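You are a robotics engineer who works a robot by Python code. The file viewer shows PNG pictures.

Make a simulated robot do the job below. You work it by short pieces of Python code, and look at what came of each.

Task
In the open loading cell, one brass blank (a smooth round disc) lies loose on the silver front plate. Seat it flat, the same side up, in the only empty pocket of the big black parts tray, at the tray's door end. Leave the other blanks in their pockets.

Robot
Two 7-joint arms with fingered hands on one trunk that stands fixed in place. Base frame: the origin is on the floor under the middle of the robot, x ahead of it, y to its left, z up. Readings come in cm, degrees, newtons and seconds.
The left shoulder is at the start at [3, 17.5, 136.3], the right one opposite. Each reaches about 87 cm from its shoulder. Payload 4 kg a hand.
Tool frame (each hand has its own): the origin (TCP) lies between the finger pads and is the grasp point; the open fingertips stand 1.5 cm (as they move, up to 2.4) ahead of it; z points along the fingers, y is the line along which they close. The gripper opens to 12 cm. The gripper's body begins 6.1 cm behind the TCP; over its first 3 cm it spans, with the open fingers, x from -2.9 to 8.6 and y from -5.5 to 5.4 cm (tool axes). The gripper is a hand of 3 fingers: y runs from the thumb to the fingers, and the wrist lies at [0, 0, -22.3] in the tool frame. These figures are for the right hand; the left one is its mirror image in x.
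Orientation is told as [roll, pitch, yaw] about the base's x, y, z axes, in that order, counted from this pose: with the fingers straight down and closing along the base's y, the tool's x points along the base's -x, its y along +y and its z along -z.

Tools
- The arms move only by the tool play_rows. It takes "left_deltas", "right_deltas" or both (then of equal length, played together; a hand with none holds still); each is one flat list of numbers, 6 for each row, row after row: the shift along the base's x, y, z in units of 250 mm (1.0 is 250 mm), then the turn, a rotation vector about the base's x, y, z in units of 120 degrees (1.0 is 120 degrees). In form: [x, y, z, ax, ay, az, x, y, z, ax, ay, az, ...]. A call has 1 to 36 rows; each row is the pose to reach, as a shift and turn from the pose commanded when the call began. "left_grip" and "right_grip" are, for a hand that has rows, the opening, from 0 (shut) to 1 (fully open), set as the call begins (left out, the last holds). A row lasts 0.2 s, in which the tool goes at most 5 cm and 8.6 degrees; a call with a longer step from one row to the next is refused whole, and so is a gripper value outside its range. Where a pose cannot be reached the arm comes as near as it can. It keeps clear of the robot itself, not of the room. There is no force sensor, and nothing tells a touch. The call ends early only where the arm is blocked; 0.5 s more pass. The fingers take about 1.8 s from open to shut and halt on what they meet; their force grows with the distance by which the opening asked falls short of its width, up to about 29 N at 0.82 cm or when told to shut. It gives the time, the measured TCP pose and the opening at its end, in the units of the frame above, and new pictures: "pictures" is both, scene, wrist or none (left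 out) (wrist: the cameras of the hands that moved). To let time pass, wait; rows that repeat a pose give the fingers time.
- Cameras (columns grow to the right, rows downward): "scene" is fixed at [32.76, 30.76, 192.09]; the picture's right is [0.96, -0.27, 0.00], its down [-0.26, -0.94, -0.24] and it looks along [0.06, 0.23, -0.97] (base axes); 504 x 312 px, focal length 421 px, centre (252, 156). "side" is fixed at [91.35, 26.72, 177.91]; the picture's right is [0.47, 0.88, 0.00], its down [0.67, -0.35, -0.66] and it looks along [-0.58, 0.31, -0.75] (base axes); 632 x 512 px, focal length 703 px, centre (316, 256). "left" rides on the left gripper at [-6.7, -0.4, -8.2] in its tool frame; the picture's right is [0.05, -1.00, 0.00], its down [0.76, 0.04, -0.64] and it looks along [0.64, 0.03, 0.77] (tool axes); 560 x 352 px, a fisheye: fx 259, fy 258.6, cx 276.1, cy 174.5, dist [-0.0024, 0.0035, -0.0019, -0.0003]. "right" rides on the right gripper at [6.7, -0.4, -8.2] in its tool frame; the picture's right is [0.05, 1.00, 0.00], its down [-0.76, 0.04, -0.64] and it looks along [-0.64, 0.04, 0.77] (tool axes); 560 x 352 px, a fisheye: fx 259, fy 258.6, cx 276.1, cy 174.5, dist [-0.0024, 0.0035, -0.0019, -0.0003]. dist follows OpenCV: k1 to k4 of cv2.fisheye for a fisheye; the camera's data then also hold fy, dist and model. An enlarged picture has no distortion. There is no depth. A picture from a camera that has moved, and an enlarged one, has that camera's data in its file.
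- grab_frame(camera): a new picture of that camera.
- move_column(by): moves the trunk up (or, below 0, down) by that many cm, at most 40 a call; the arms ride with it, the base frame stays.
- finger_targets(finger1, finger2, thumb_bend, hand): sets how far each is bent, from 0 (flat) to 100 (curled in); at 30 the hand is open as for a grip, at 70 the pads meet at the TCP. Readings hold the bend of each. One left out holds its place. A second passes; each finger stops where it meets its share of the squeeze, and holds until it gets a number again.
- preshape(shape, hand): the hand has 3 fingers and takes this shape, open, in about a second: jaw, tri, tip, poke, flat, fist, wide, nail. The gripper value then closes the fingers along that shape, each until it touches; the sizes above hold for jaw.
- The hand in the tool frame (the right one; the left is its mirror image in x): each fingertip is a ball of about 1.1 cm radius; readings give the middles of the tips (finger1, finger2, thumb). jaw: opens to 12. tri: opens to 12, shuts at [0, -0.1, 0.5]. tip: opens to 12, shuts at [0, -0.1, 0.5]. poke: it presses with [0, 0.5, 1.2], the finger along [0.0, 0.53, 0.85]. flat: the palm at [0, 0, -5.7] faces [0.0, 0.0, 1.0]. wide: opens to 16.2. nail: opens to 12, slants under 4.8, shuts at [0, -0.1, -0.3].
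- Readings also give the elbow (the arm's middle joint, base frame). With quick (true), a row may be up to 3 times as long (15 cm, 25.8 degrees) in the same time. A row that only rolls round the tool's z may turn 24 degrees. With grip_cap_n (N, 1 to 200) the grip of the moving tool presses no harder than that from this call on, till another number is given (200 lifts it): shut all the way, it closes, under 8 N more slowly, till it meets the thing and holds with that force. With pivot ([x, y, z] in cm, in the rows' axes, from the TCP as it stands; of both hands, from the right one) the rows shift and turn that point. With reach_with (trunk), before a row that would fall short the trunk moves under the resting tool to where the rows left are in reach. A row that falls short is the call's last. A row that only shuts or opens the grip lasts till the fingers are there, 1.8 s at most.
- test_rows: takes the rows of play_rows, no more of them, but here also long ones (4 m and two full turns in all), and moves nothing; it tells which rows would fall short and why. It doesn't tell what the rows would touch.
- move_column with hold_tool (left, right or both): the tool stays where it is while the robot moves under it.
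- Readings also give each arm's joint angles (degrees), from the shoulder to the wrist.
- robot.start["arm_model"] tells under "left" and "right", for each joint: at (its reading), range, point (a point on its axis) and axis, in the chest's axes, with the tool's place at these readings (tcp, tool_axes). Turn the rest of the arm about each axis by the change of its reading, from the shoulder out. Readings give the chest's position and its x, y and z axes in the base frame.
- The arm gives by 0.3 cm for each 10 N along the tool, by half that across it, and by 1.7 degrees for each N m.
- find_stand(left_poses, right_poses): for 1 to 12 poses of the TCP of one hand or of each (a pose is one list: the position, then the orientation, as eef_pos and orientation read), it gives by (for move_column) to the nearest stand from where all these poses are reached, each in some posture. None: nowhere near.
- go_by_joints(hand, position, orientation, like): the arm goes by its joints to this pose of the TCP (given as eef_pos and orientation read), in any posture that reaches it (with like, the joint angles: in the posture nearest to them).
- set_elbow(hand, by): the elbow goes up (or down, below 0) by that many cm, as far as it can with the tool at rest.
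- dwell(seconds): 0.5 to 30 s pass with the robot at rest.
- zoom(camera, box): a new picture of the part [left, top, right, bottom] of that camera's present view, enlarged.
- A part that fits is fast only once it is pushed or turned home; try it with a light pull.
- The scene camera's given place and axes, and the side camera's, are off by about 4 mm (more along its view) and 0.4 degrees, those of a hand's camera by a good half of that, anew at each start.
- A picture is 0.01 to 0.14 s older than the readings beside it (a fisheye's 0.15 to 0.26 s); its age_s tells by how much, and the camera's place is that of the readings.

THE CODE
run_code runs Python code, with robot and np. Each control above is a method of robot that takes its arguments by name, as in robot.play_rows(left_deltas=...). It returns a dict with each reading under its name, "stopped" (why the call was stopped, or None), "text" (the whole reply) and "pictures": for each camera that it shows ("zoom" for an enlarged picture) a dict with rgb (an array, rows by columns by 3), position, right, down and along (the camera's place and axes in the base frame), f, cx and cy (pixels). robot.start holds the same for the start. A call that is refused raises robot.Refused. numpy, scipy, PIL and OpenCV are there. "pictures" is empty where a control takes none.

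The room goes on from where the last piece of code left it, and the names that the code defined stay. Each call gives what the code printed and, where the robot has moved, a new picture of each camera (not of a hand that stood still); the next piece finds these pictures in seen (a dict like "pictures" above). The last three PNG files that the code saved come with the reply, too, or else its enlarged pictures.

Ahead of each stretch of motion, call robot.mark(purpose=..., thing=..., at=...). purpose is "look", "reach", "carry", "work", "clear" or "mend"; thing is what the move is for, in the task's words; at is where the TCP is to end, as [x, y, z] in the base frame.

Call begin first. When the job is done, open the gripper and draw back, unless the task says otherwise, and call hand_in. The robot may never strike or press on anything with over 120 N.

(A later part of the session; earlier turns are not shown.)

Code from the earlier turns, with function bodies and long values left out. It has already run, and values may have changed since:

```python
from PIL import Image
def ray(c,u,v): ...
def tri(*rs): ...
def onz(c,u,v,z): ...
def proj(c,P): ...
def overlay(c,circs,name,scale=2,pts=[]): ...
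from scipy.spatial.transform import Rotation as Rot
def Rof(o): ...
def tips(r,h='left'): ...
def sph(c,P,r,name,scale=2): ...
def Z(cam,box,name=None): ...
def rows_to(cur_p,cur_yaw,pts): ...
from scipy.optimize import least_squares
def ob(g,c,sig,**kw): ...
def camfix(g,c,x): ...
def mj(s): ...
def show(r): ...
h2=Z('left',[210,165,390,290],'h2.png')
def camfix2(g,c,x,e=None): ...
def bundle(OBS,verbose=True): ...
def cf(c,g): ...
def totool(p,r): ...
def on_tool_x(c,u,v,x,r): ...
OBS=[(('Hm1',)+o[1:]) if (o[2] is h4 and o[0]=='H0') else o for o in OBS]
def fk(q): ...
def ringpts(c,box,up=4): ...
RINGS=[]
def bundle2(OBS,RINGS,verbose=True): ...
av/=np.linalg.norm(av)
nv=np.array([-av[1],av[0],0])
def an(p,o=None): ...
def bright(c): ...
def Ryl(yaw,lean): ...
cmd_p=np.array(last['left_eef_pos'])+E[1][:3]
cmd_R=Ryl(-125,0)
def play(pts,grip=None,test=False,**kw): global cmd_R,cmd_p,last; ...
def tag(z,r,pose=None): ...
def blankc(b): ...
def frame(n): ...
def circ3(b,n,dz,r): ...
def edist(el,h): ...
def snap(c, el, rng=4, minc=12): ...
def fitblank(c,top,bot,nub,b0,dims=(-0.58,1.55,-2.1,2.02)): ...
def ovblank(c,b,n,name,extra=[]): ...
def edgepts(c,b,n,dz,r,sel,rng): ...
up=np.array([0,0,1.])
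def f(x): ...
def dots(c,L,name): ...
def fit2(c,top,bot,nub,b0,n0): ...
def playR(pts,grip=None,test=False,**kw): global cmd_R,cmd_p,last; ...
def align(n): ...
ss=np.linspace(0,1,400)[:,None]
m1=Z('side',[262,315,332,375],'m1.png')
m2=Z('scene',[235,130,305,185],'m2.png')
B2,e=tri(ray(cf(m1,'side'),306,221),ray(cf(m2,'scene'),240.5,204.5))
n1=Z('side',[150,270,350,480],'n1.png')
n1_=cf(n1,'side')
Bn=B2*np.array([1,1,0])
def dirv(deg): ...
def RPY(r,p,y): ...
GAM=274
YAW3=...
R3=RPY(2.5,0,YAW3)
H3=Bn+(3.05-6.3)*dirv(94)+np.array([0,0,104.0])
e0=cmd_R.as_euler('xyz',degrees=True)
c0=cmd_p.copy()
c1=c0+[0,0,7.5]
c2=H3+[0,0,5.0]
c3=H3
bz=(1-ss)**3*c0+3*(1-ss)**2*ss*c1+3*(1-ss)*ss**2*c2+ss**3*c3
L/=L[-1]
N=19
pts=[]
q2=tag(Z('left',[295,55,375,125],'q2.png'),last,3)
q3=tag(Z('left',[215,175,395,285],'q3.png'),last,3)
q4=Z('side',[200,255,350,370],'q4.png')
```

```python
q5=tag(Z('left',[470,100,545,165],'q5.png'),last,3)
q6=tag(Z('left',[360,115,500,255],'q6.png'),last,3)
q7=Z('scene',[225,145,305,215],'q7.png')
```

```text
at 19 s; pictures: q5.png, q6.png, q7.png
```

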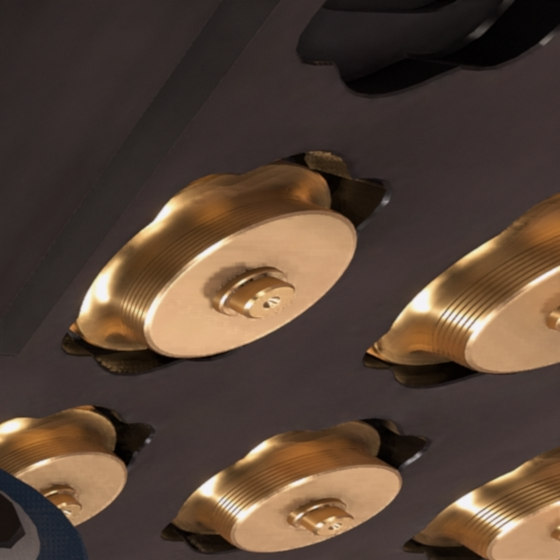

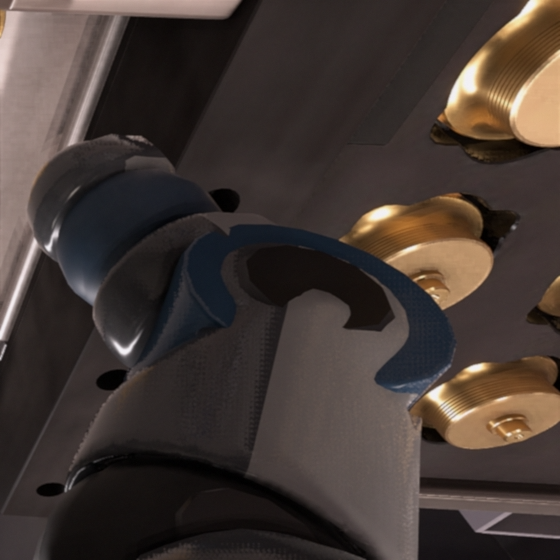

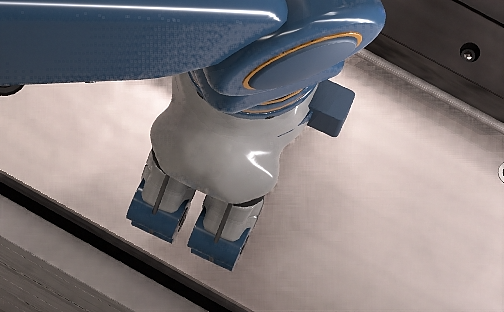

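```python
ob('side',m1,1.5,B2=(306,221));ob('scene',m2,1,B2=(240.5,204.5));ob('left',q2,1.5,B2=(255,359))
ob('left',q3,1.2,S2=(68,204),S1=(365,218))
ob('left',q5,2,N1_0=(272,303),N2_1=(335,526));ob('left',h2,1.2,N2_1=(117,387))
ob('left',q6,1.5,N3_0=(518,434))
C,P,E=bundle2(OBS,RINGS,verbose=False);print(P['B'],P['B2'],P['N1_0'],P['Nm1_0'])
Ttrue=tips(last)+E[3][:3]
sph(cf(q4,'side'),Ttrue,1.1,'o1.png');sph(camfix('left',q6,C['left']),tips(last),1.1,'o2.png')
q4_=cf(q4,'side');c6=camfix('left',q6,C['left'])
rr=dict(last);rr['left_eef_pos']=np.array(last['left_eef_pos'])+E[3][:3]
for x in (1.2,1.35,1.5):
    print(x,'thumb IP side cam',on_tool_x(q4_,475,238,x,rr),'hand cam',on_tool_x(c6,313,290,-x,last),'ring outer',on_tool_x(c6,455,350,-x,last),on_tool_x(q4_,520,232,x,rr))
print('finger PIP',on_tool_x(q4_,80,192,2.8,rr),'DIP',on_tool_x(q4_,90,240,2.8,rr))
print('true tcp',rr['left_eef_pos'],an(rr['left_eef_pos'],P['B2']*[1,1,0]))
```

```text
side [ 0.6   2.6   0.66 -1.07 -0.3   1.21] [0.2  0.17 0.17 0.09 0.13 0.12]
scene [-0.97  1.71 -0.16 -0.83 -0.56 -0.14] [0.16 0.16 0.18 0.09 0.1  0.12]
left [ 0.33  0.19 -0.29  0.73 -1.2   1.05] [0.06 0.05 0.12 0.1  0.1  0.11]
right [ 0.13  0.03 -0.19 -0.17  0.06 -0.06] [0.14 0.17 0.17 0.14 0.15 0.15]
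[[-0.19  0.03  0.01  0.06  0.07  0.49]
 [-0.15 -0.17  0.33  0.21 -0.31  0.5 ]
 [-0.05 -0.09 -0.09  0.    0.   -0.  ]
 [ 0.12 -0.15 -0.22  0.9   0.31 -1.41]] [-1.65 -0.02  0.21  0.22 -0.06  0.1  -0.02 -0.02] cost 3159.341093960074
rms 6.520076759208101 [('B', 'scene', array([-5.2,  0.1])), ('N1_0', 'side', array([-12.4,   9.1])), ('N1_1', 'side', array([-2.5,  4.8])), ('N0_1', 'side', array([-1.4,  4.3])), ('N1_0', 'scene', array([5.3, 9. ])), ('N2_0', 'side', array([-3.5,  4.2])), ('N3_0', 'side', array([ 33.6, -22. ])), ('N3_0', 'scene', array([  6.8, -21.2])), ('Hm1', 'side', array([ 0. , -2.2])), ('S3', 'side', array([ 0.1, -2.1])), ('S4', 'side', array([ 2.8, -1. ])), ('S1', 'side', array([-6.5, -0.4])), ('S2', 'side', array([-3.5, -2.8])), ('S1', 'scene', array([-2.1,  3.5])), ('S2', 'scene', array([-4.4,  3.2])), ('N1_0', 'left', array([ 2.4, -2.8])), ('N2_0', 'left', array([-2.3,  2.2])), ('S4', 'left', array([ 5.4, -0.2])), ('B', 'right', array([3., 2.])), ('S2', 'right', array([-2.9, -2. ])), ('B', 'left', array([-4.3,  0.4])), ('N2_0', 'left', array([3. , 3.8])), ('N1_0', 'left', array([-3.8, -0.4])), ('N1_1', 'left', array([6.2, 3.8])), ('N0_1', 'left', array([4.6, 3.1])), ('S1', 'left', array([ 1.2, -7.7])), ('Hm1', 'left', array([ 0.1, -2.7])), ('B2', 'side', array([-3.1,  0.2])), ('B2', 'scene', array([-1.4,  4. ])), ('B2', 'left', array([ 3.3, -0.6])), ('S2', 'left', array([3.9, 0.5])), ('S1', 'left', array([10.6,  1.5])), ('N1_0', 'left', array([ 15.1, -15.3])), ('N3_0', 'left', array([-40.2,  15.9]))]
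[44.35 47.85 96.61] [41.82 49.94 96.7 ] [ 49.92  59.51 100.76] [ 41.93  67.52 100.83]
1.2 thumb IP side cam [ 1.2  -6.41 -3.56] hand cam [-1.2  -5.82 -3.54] ring outer [-1.2  -6.59 -4.48] [ 1.2  -7.76 -4.38]
1.35 thumb IP side cam [ 1.35 -6.45 -3.78] hand cam [-1.35 -5.66 -3.68] ring outer [-1.35 -6.41 -4.59] [ 1.35 -7.79 -4.59]
1.5 thumb IP side cam [ 1.5  -6.48 -3.99] hand cam [-1.5  -5.51 -3.82] ring outer [-1.5  -6.23 -4.71] [ 1.5  -7.82 -4.8 ]
finger PIP [ 2.8   5.42 -3.64] DIP [ 2.8   5.28 -1.21]
true tcp [ 39.49  47.22 103.69] [  0.27  -3.57 103.69]
at 19 s; pictures: o1.png, o2.png
```

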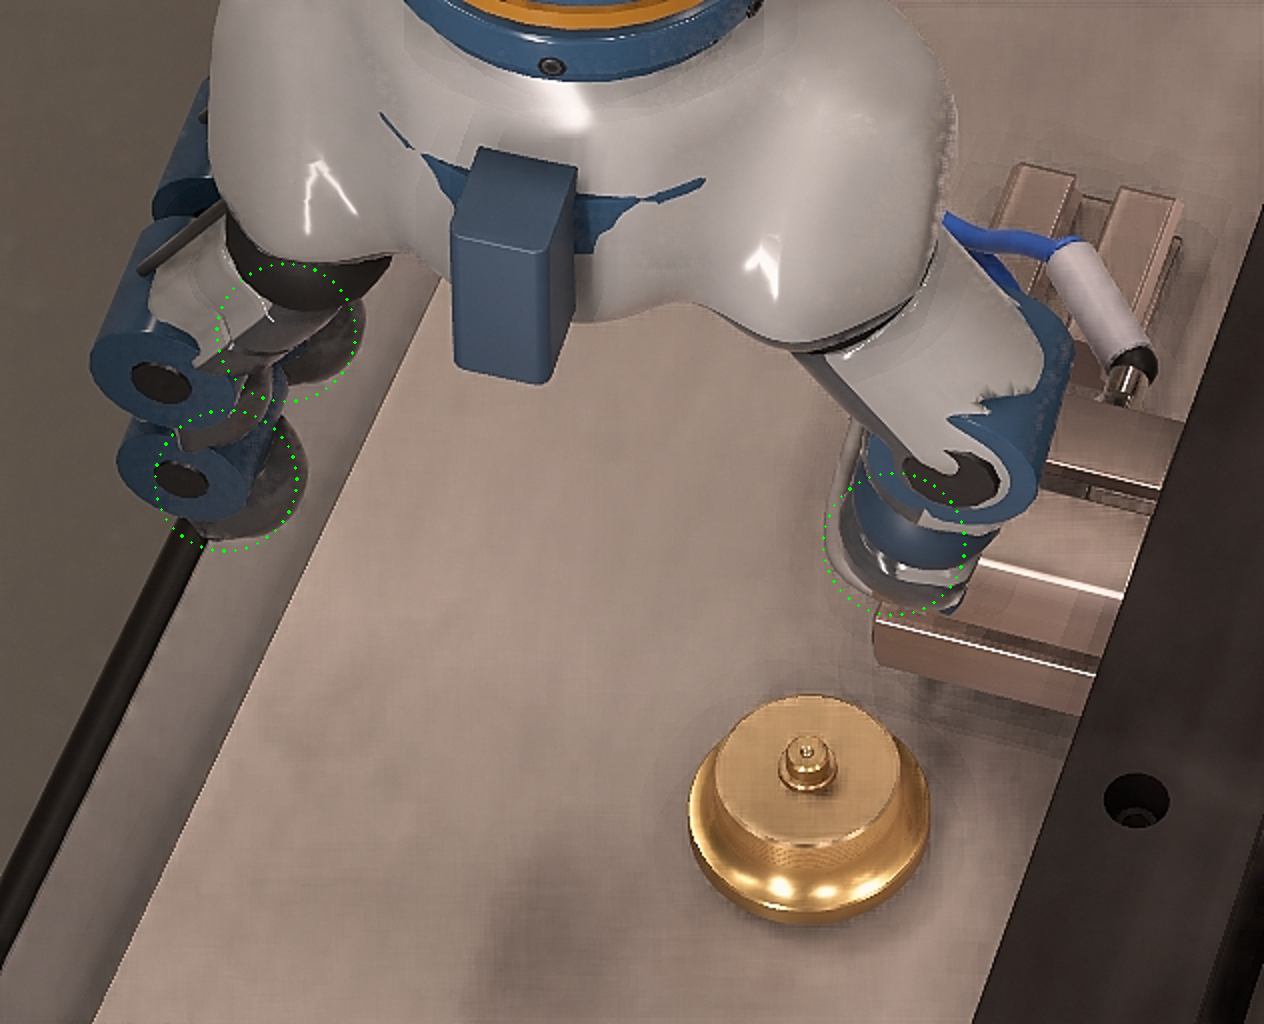

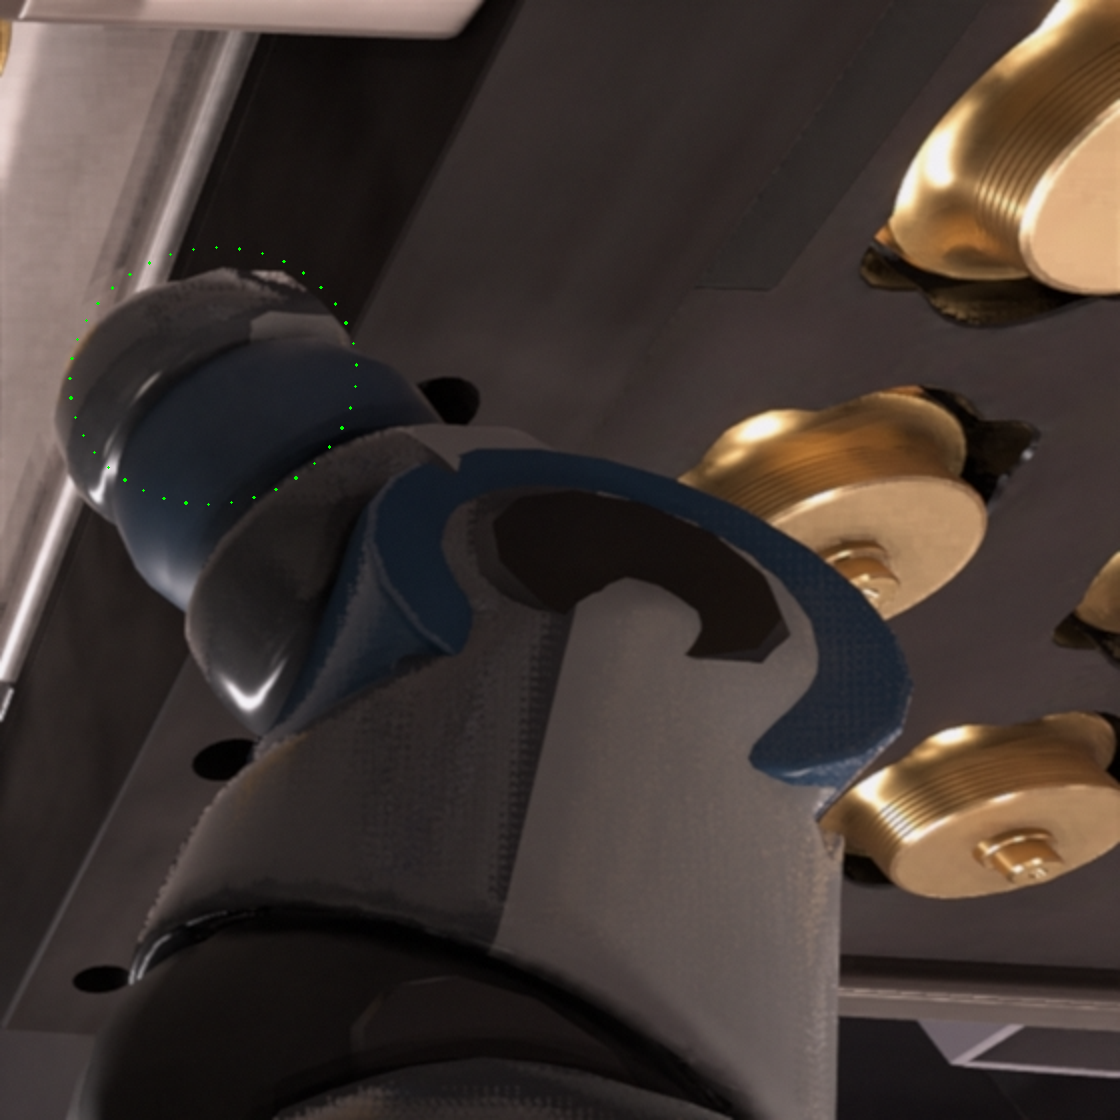

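```python
OBS=[o for o in OBS if o[2] is not q6]
C,P,E=bundle2(OBS,RINGS,verbose=False);print(P['B'],P['B2'],P['N1_0'],P['Nm1_0'])
Ttrue=tips(last)+E[3][:3]
sph(cf(q4,'side'),Ttrue,1.1,'o1.png');sph(camfix('left',q6,C['left']),tips(last),1.1,'o2.png')
q4_=cf(q4,'side');c6=camfix('left',q6,C['left'])
rr=dict(last);rr['left_eef_pos']=np.array(last['left_eef_pos'])+E[3][:3]
for x in (1.2,1.35,1.5):
    print(x,'thumb IP side cam',on_tool_x(q4_,475,238,x,rr),'hand cam',on_tool_x(c6,313,290,-x,last),'ring outer',on_tool_x(c6,455,350,-x,last),on_tool_x(q4_,520,232,x,rr))
print('finger PIP',on_tool_x(q4_,80,192,2.8,rr),'DIP',on_tool_x(q4_,90,240,2.8,rr))
print('true tcp',rr['left_eef_pos'],an(rr['left_eef_pos'],P['B2']*[1,1,0]))
q8=tag(Z('left',[55,100,205,250],'q8.png'),last,3)
```

```text
side [ 0.19 -0.16 -0.    0.06 -0.15 -0.21] [0.2  0.17 0.16 0.1  0.12 0.12]
scene [-0.17 -0.19  0.02  0.27  0.13 -0.25] [0.16 0.16 0.18 0.1  0.1  0.12]
left [-0.22  0.05  0.01 -0.08  0.21 -0.06] [0.06 0.05 0.12 0.1  0.11 0.12]
right [ 0.06  0.1  -0.21 -0.19  0.01 -0.07] [0.14 0.17 0.17 0.14 0.15 0.15]
[[-0.02  0.02 -0.03  0.01  0.05 -0.08]
 [-0.05 -0.05  0.03 -0.   -0.03  0.05]
 [ 0.03 -0.02  0.    0.    0.    0.  ]
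 [ 0.03  0.02 -0.   -0.   -0.02  0.06]] [-0.89 -0.07  0.07  0.01  0.01 -0.05  0.02 -0.04] cost 33.782187885523804
rms 0.4317900229904375 [('B', 'right', array([2.3, 0.5]))]
[44.21 47.83 96.41] [41.66 50.15 96.39] [ 49.74  60.01 100.31] [ 41.82  67.9  100.31]
1.2 thumb IP side cam [ 1.2  -6.16 -2.86] hand cam [-1.2  -6.57 -2.78] ring outer [-1.2  -7.48 -3.77] [ 1.2  -7.5  -3.63]
1.35 thumb IP side cam [ 1.35 -6.18 -3.06] hand cam [-1.35 -6.41 -2.92] ring outer [-1.35 -7.3  -3.89] [ 1.35 -7.52 -3.83]
1.5 thumb IP side cam [ 1.5  -6.21 -3.27] hand cam [-1.5  -6.25 -3.07] ring outer [-1.5  -7.11 -4.01] [ 1.5  -7.54 -4.04]
finger PIP [ 2.8   5.66 -3.15] DIP [ 2.8   5.48 -0.77]
true tcp [ 39.4   47.39 103.91] [  0.36  -3.55 103.91]
at 19 s; pictures: o1.png, o2.png, q8.png
```

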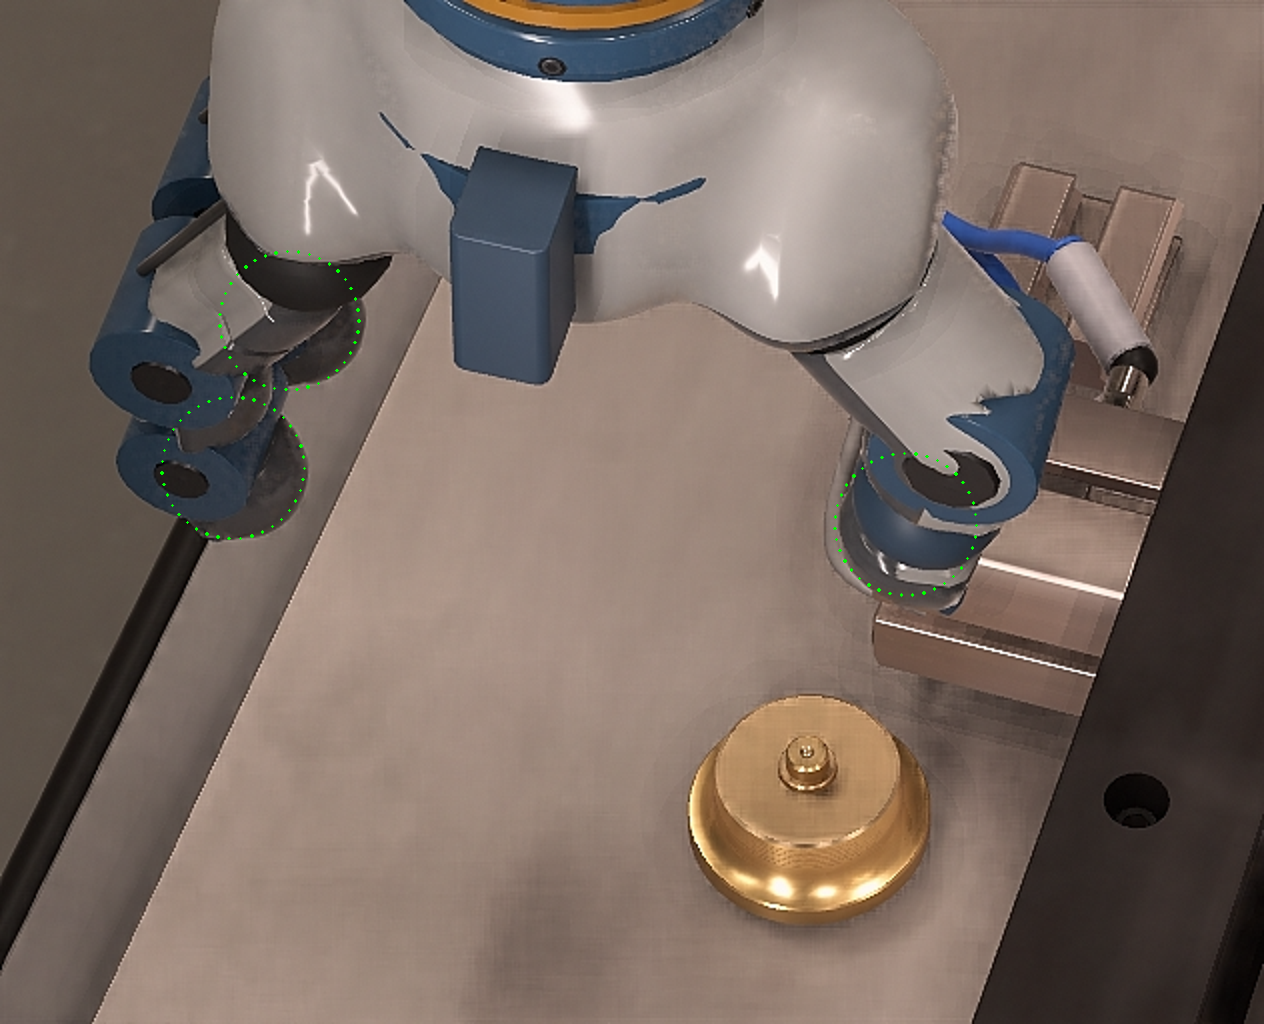

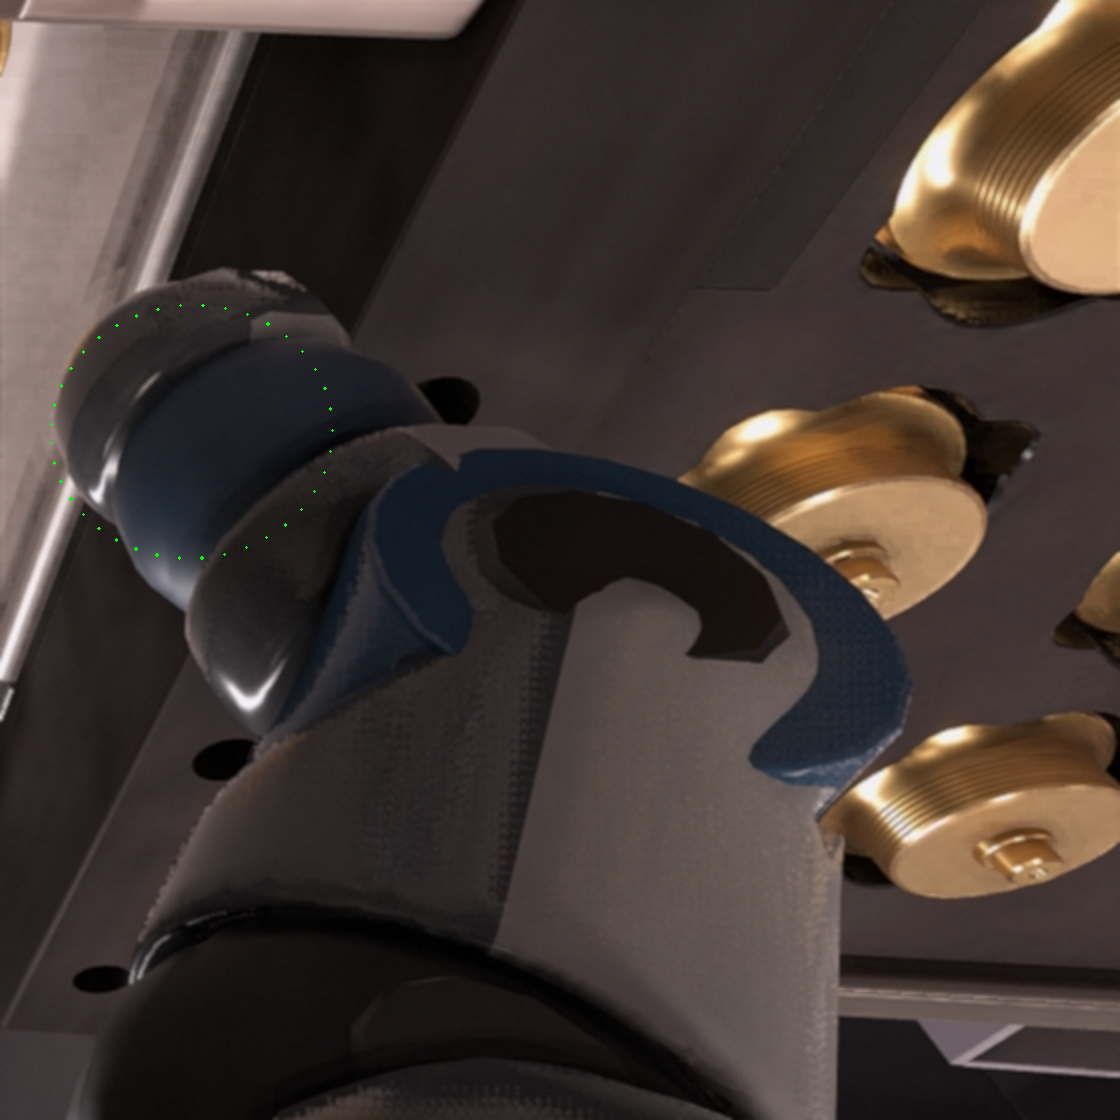

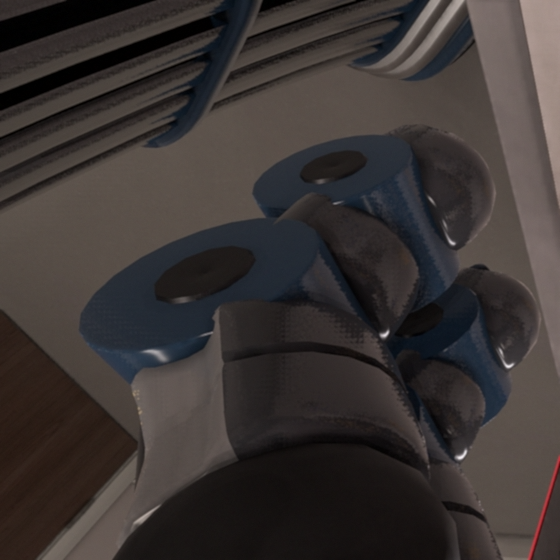

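```python
Bn=P['B2']*np.array([1,1,0])
cmd_p=np.array(rr['left_eef_pos'],float)
G1=Bn-3.3*dirv(94)+np.array([0,0,96.5]);print(cmd_p,G1)
N=10;pts=[]
for i in range(1,N+1):
    s=i/N;w=mj(min(1,s*2.5))
    pts.append((np.r_[cmd_p[:2]+(G1[:2]-cmd_p[:2])*w,cmd_p[2]+(G1[2]-cmd_p[2])*mj(s)],cmd_R))
robot.mark(purpose='mend',thing='loose brass blank',at=[float(x) for x in G1])
playR(pts,grip=0.85)
u1=tag(Z('left',[270,80,480,260],'u1.png'),last,4)
u2=Z('side',[230,285,360,390],'u2.png')
```

```text
[ 39.4   47.39 103.91] [39.5  47.66 96.5 ]
stopped None t 21.0
eef_pos [39.6, 47.71, 96.64]
orientation [2.7, 0.0, 139.2]
finger_gap 10.23
bend [36.0, 36.0, 36.0]
fingertips [[-1.51, 6.14, 0.53], [1.51, 6.08, 0.44], [0.04, -6.33, 0.35]]
joint angles [54.9, 56.5, 17.4, 86.7, -51.3, 36.9, -135.5]
elbow [20.93, 44.99, 142.81]
fk [39.52 47.91 96.67] cmd [39.5  47.66 96.5 ]
at 21 s; pictures: scene, left, side, u1.png, u2.png
```

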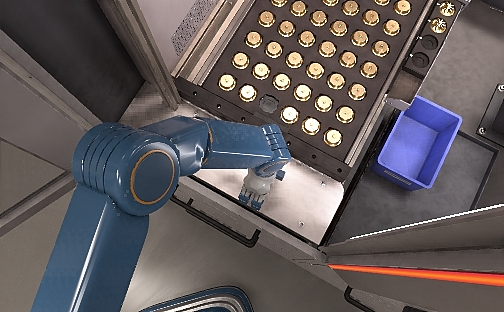

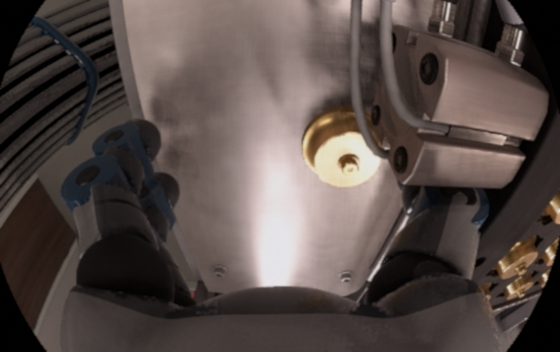

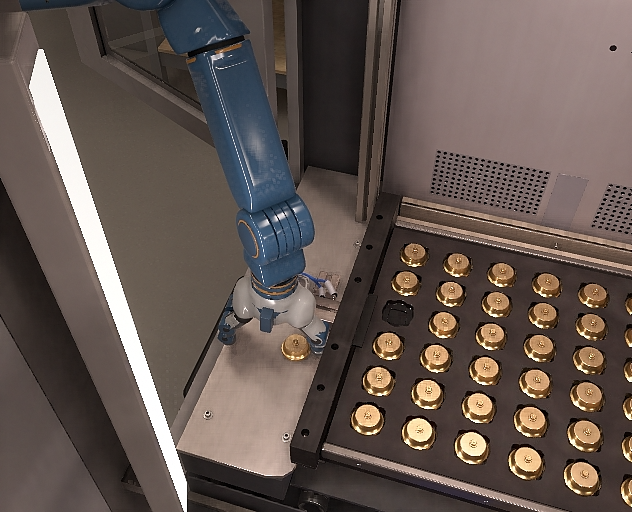

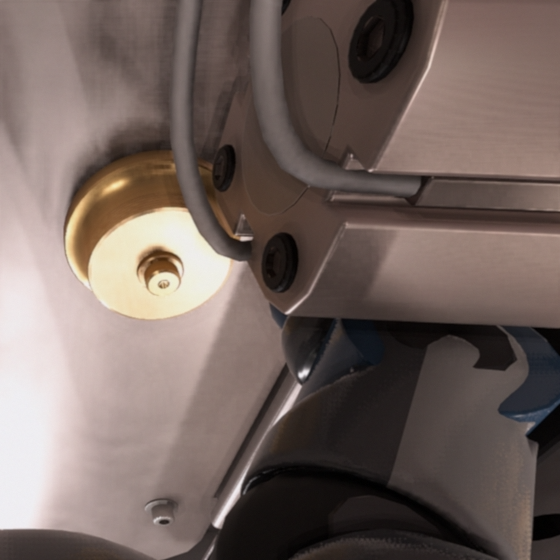

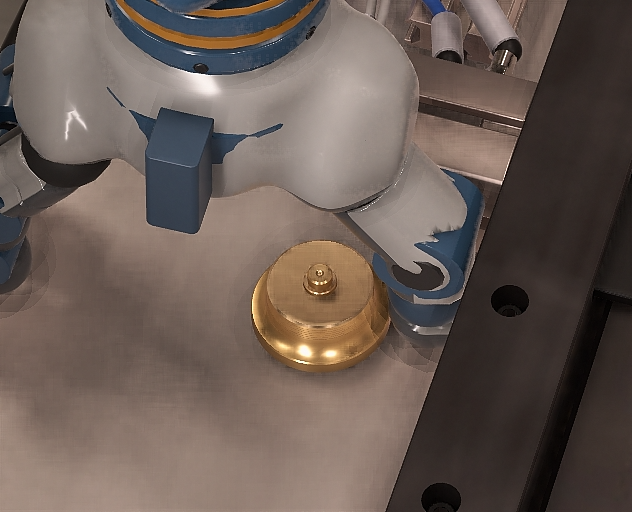

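```python
ob('left',u1,1.2,B2=(163.5,284),S1=(163,520))
C,P,E=bundle2(OBS,RINGS,verbose=False)
rr=dict(last);rr['left_eef_pos']=np.array(last['left_eef_pos'])+E[4][:3]
bt=totool(P['B2'],rr);print('true tcp',rr['left_eef_pos'],'blank nub in tool',bt)
assert abs(bt[0])<0.25 and abs(rr['left_eef_pos'][2]-96.55)<0.15
cmd_p=np.array(rr['left_eef_pos'],float)
xax=Rof(last['left_orientation'])[:,0]
G2=cmd_p+xax*bt[0];G2[2]=96.3
pts=[(cmd_p+(G2-cmd_p)*np.array([min(1,i/2)]*2+[mj(i/6)]),cmd_R) for i in range(1,7)]
robot.mark(purpose='mend',thing='loose brass blank',at=[float(x) for x in G2])
playR(pts,grip=0.28)
u3=tag(Z('left',[170,80,390,250],'u3.png'),last,5)
u4=Z('side',[215,285,345,390],'u4.png')
```

```text
side [ 0.16 -0.15 -0.04  0.04 -0.14 -0.21] [0.2  0.17 0.16 0.1  0.12 0.12]
scene [-0.15 -0.17 -0.01  0.26  0.15 -0.25] [0.16 0.16 0.18 0.1  0.1  0.12]
left [-0.23  0.03  0.01 -0.09  0.21 -0.06] [0.05 0.05 0.12 0.1  0.1  0.12]
right [ 0.07  0.1  -0.21 -0.2   0.02 -0.07] [0.14 0.17 0.17 0.14 0.15 0.15]
[[-0.03  0.01 -0.03  0.01  0.06 -0.08]
 [-0.05 -0.06  0.03 -0.   -0.02  0.04]
 [ 0.04 -0.02  0.01  0.    0.    0.  ]
 [ 0.03 -0.02  0.01 -0.02 -0.03  0.06]
 [ 0.01  0.06 -0.03  0.01  0.01  0.  ]] [-0.88 -0.07  0.07  0.    0.01 -0.06  0.02 -0.03] cost 34.63305338123325
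rms 0.42589922115972084 [('B', 'right', array([2.3, 0.5]))]
true tcp [39.61 47.77 96.61] blank nub in tool [ 0.   -3.13  0.04]
stopped None t 25.3
eef_pos [39.5, 47.84, 96.37]
orientation [2.6, 0.1, 139.0]
finger_gap 3.37
bend [59.0, 59.0, 59.0]
fingertips [[-1.48, 2.74, 0.43], [1.48, 2.73, 0.48], [-0.05, -2.73, 0.3]]
joint angles [55.0, 56.8, 17.2, 86.5, -51.5, 36.5, -135.5]
elbow [21.13, 44.97, 142.49]
fk [39.45 48.05 96.39] cmd [39.61 47.76 96.3 ]
at 25 s; pictures: scene, left, side, u3.png, u4.png
```

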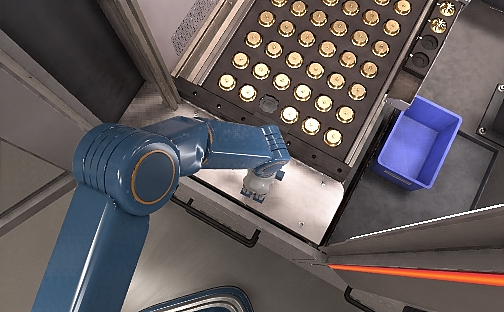

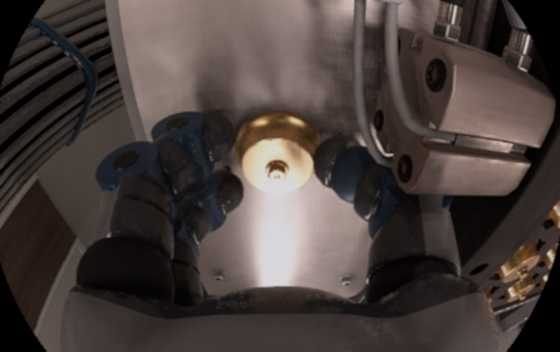

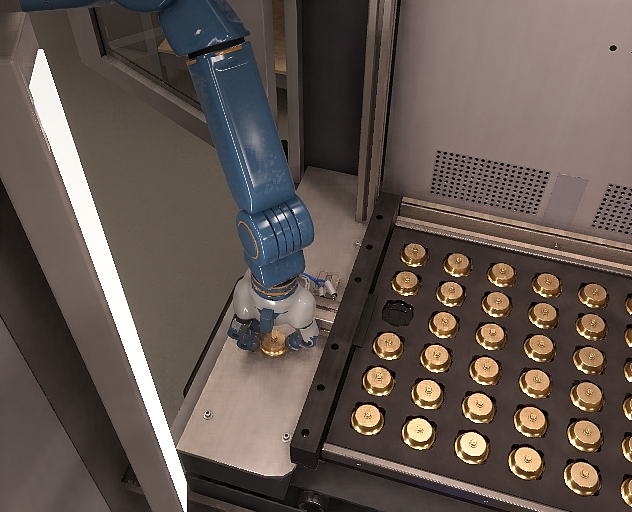

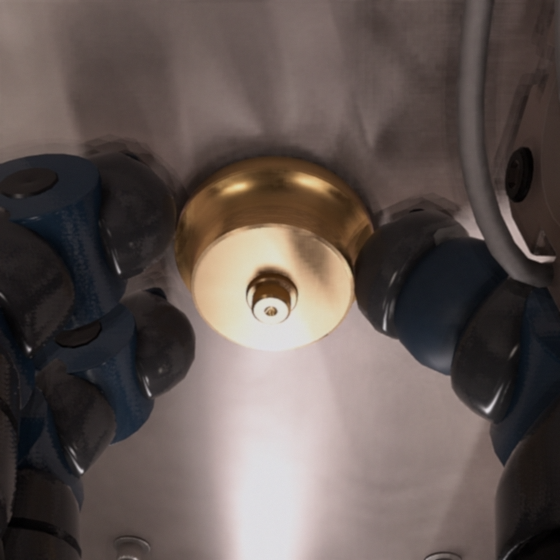

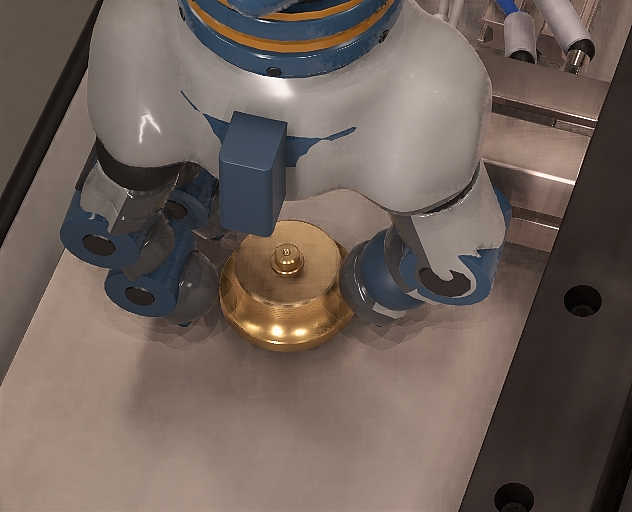

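```python
u5=tag(Z('left',[225,100,325,200],'u5.png'),last,5)
u6=Z('side',[243,320,305,368],'u6.png')
ob('left',u3,1.0,B3=(271,311));ob('side',u4,1.0,B3=(286.5,252))
C,P,E=bundle2(OBS,RINGS,verbose=False)
rr=dict(last);rr['left_eef_pos']=np.array(last['left_eef_pos'])+E[5][:3]
print(P['B3'],P['B2'],P['B'],totool(P['B3'],rr),rr['left_eef_pos'])
Tt=tips(rr)
for t in Tt: print('r',np.linalg.norm((t-P['B3'])[:2]).round(2),'h',(t[2]-(P['B3'][2]-2.07)).round(2))
sph(cf(u6,'side'),Tt,1.1,'o1.png')
```

```text
side [ 0.17 -0.17 -0.02  0.05 -0.15 -0.22] [0.2  0.17 0.16 0.09 0.12 0.12]
scene [-0.17 -0.18  0.    0.27  0.14 -0.25] [0.16 0.16 0.18 0.1  0.1  0.12]
left [-0.23  0.05  0.01 -0.08  0.21 -0.06] [0.05 0.05 0.12 0.1  0.1  0.12]
right [ 0.06  0.1  -0.21 -0.2   0.01 -0.07] [0.14 0.17 0.17 0.14 0.15 0.15]
[[-0.03  0.01 -0.03  0.01  0.06 -0.08]
 [-0.04 -0.05  0.03 -0.   -0.03  0.04]
 [ 0.04 -0.02  0.01  0.    0.    0.  ]
 [ 0.04 -0.    0.01 -0.01 -0.03  0.06]
 [ 0.01  0.07 -0.03  0.01  0.02  0.01]
 [-0.03 -0.04  0.01  0.   -0.   -0.  ]] [-0.88 -0.07  0.07  0.    0.01 -0.05  0.02 -0.04] cost 35.13793788934604
rms 0.4223809452770321 [('B', 'right', array([2.3, 0.5]))]
[39.63 47.76 96.44] [41.66 50.14 96.41] [44.22 47.82 96.42] [ 0.14 -0.07 -0.07] [39.47 47.8  96.38]
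r 3.26 h 1.7
r 3.12 h 1.65
r 2.65 h 1.58
at 25 s; pictures: u5.png, u6.png, o1.png
```

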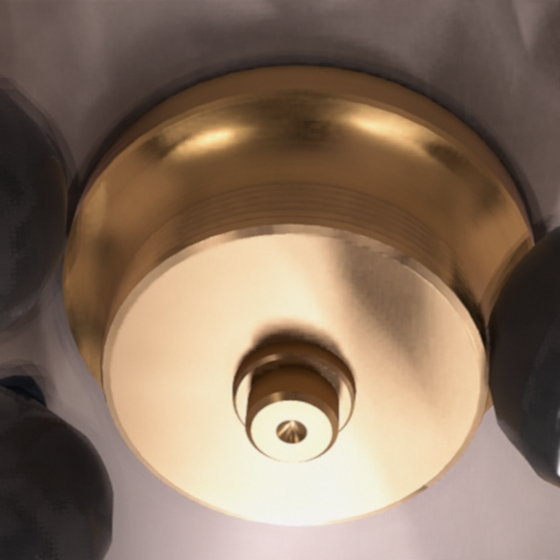

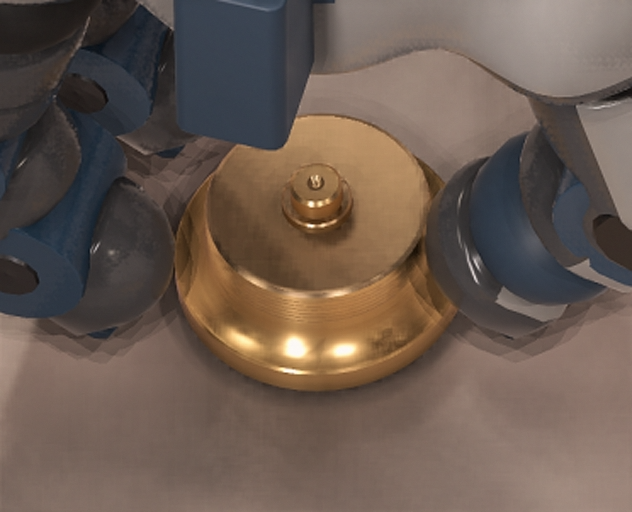

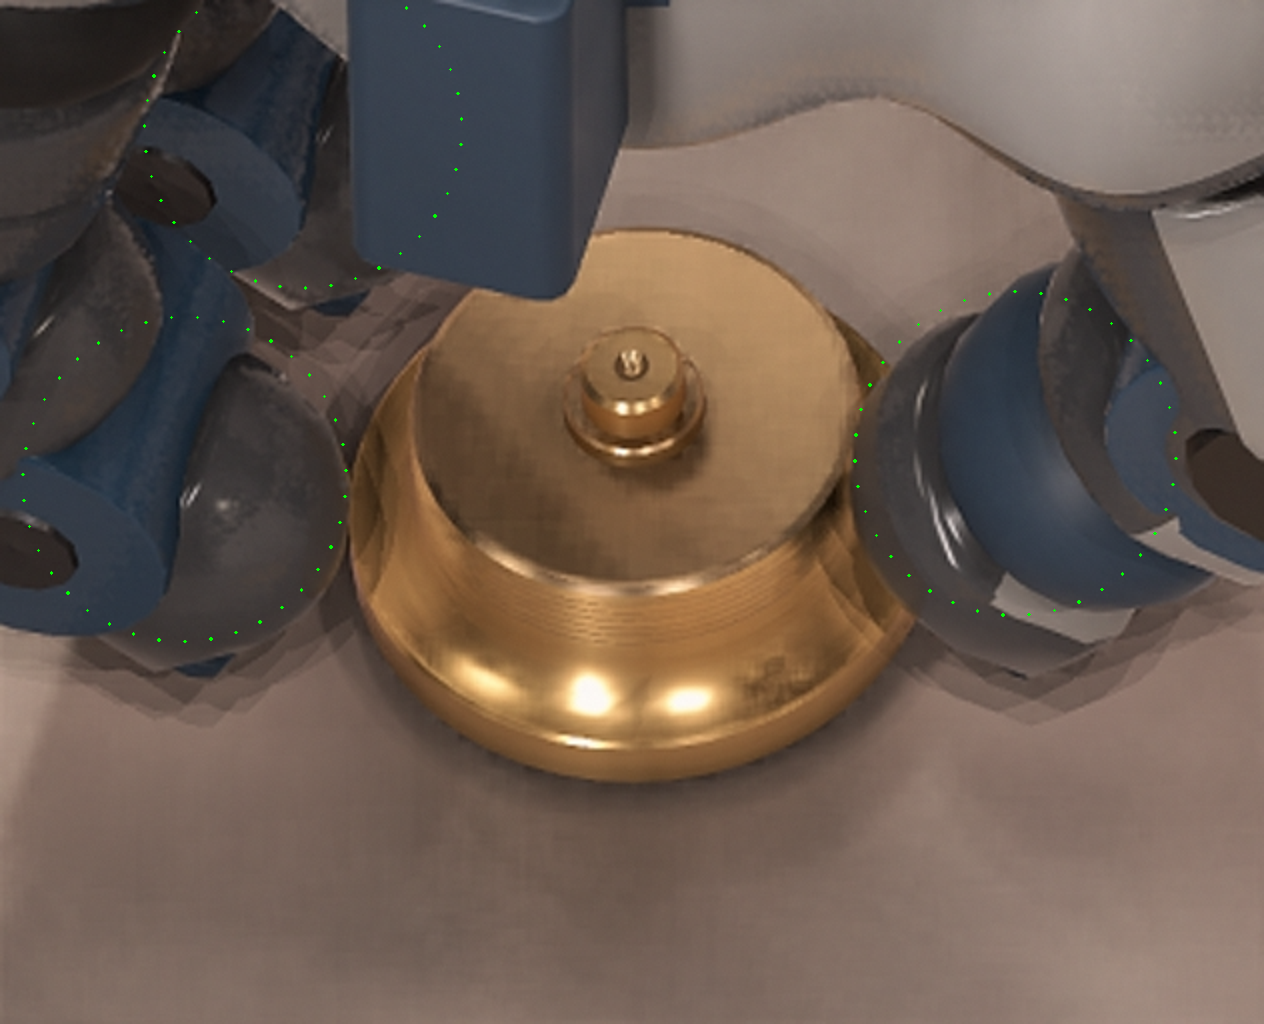

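```python
Rl=Rof(last['left_orientation'])
cmd_p=np.array(rr['left_eef_pos'],float)
G3=cmd_p+Rl[:,0]*0.12-Rl[:,1]*0.2;G3[2]=cmd_p[2]-0.36
robot.mark(purpose='mend',thing='loose brass blank',at=[float(x) for x in G3])
playR([(cmd_p+(G3-cmd_p)*0.6,cmd_R),(G3,cmd_R)])
playR([(G3,cmd_R)],grip=0.0,grip_cap_n=5)
v1=tag(Z('left',[225,100,325,200],'v1.png'),last,6)
v2=Z('side',[243,320,305,368],'v2.png')
```

```text
stopped None t 26.2
eef_pos [39.68, 47.95, 96.14]
orientation [2.3, 0.0, 139.2]
finger_gap 3.47
bend [59.0, 59.0, 59.0]
fingertips [[-1.48, 2.74, 0.43], [1.48, 2.73, 0.48], [-0.03, -2.68, 0.21]]
joint angles [54.8, 57.2, 17.2, 85.8, -51.5, 36.7, -135.4]
elbow [21.11, 45.02, 142.44]
fk [39.68 47.92 96.25] cmd [39.69 47.87 96.02]
stopped None t 27.5
eef_pos [39.82, 48.07, 96.28]
orientation [2.4, -0.1, 139.1]
finger_gap 2.46
bend [62.0, 62.0, 62.0]
fingertips [[-1.52, 2.28, 0.53], [1.61, 2.36, 0.5], [0.02, -2.29, 0.34]]
joint angles [54.8, 57.3, 17.3, 85.6, -51.5, 36.8, -135.6]
elbow [21.11, 45.02, 142.44]
fk [39.82 47.96 96.23] cmd [39.69 47.87 96.02]
at 27 s; pictures: scene, left, side, v1.png, v2.png
```

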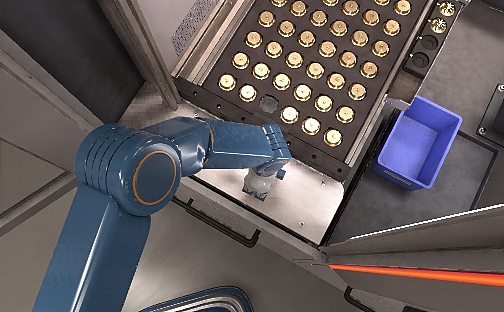

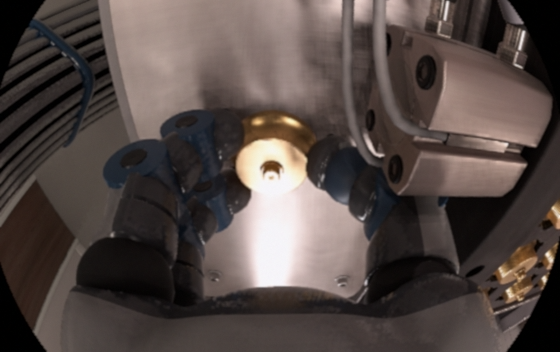

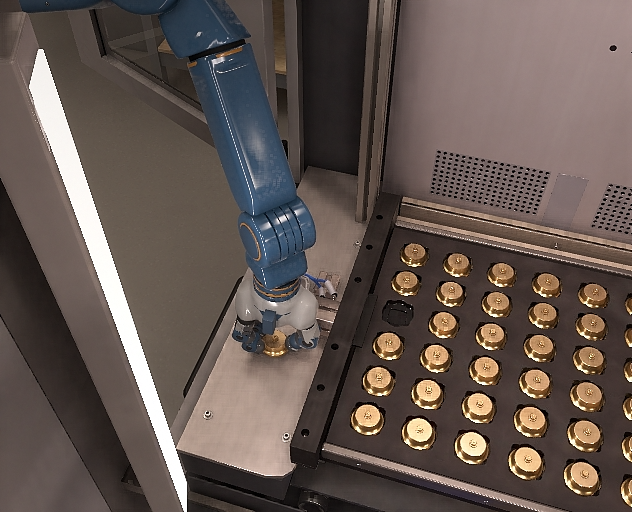

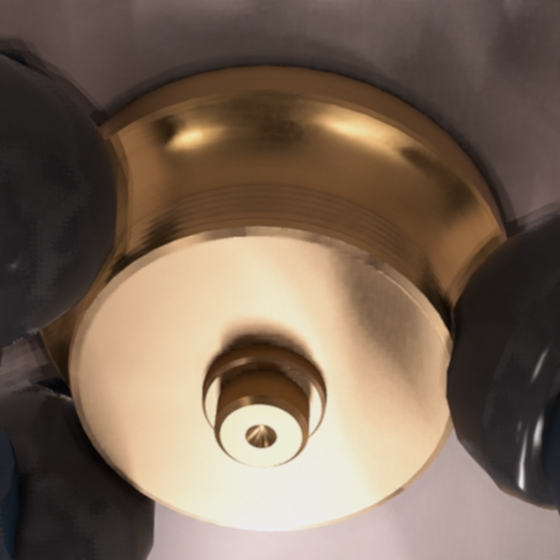

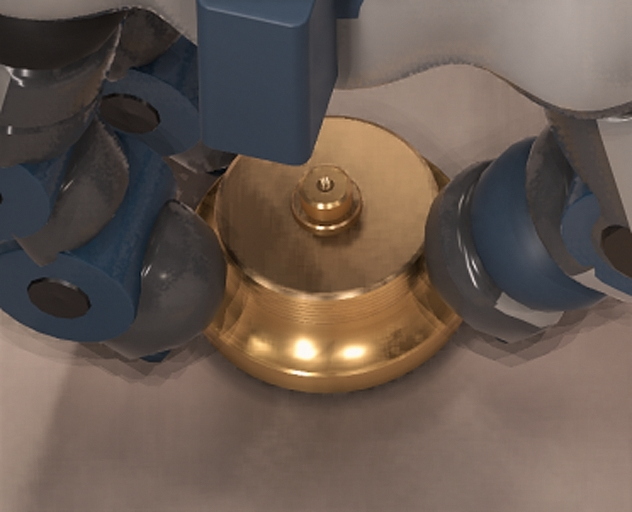

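```python
def trit(ch,uvh,cs,uvs):
    return tri(ray(ch,*uvh),ray(cs,*uvs))
def pnp(c,obs):
    # translation (and a small turn) of the hand from known points
    def f(e):
        cc=camfix2('left',c,C['left'],e)
        return np.r_[np.concatenate([(proj(cc,X)[0]-uv)/s for X,uv,s in obs]),e[3:]/0.1,e[:3]/0.3]
    return least_squares(f,np.zeros(6)).x
for nm,ch,uvh,cs,uvs,r in [('before',u5,(291,432),u6,(315.5,182),None),('closed',v1,(261,436),v2,(324.5,184),None)]:
    nub=onz(cf(cs,'side'),*uvs,96.42)
    cc=camfix('left',ch,C['left'])
    b0=nub.copy()
    o,d=ray(cc,*uvh);b0=o+d*np.linalg.norm(nub-o)
    t_=edgepts(cc,b0,up,-.56,1.545,[(-180,-140),(140,180),(-35,35)],7);b_=edgepts(cc,b0,up,-2.08,2.044,[(-50,55)],7)
    b_f,n_f,base_f=fit2(cc,t_,b_,np.array(uvh,float),b0,up)
    print(nm,'nub world',nub,'nub tool',ch['R'].T@(b_f-ch['tcp']),'n',n_f*57.3,'-> tcp',nub-(b_f-ch['tcp']))
    dots(cc,[t_,b_],nm+'.png')
a=np.hstack([u6['rgb'],v2['rgb']]);Image.fromarray(a).save('o1.png')
```

```text
fit rms 1.0591894368253638 [-0.563, -2.115, 2.058]
before nub world [39.62 47.75 96.42] nub tool [ 0.2  -0.06 -0.01] n [-0.19  0.46 57.3 ] -> tcp [39.42 47.83 96.42]
fit rms 1.2518634815698082 [-0.545, -2.079, 2.049]
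closed nub world [39.71 47.84 96.42] nub tool [ 0.13  0.26 -0.12] n [ 0.34  0.62 57.3 ] -> tcp [39.78 48.12 96.29]
at 27 s; pictures: before.png, closed.png, o1.png
```

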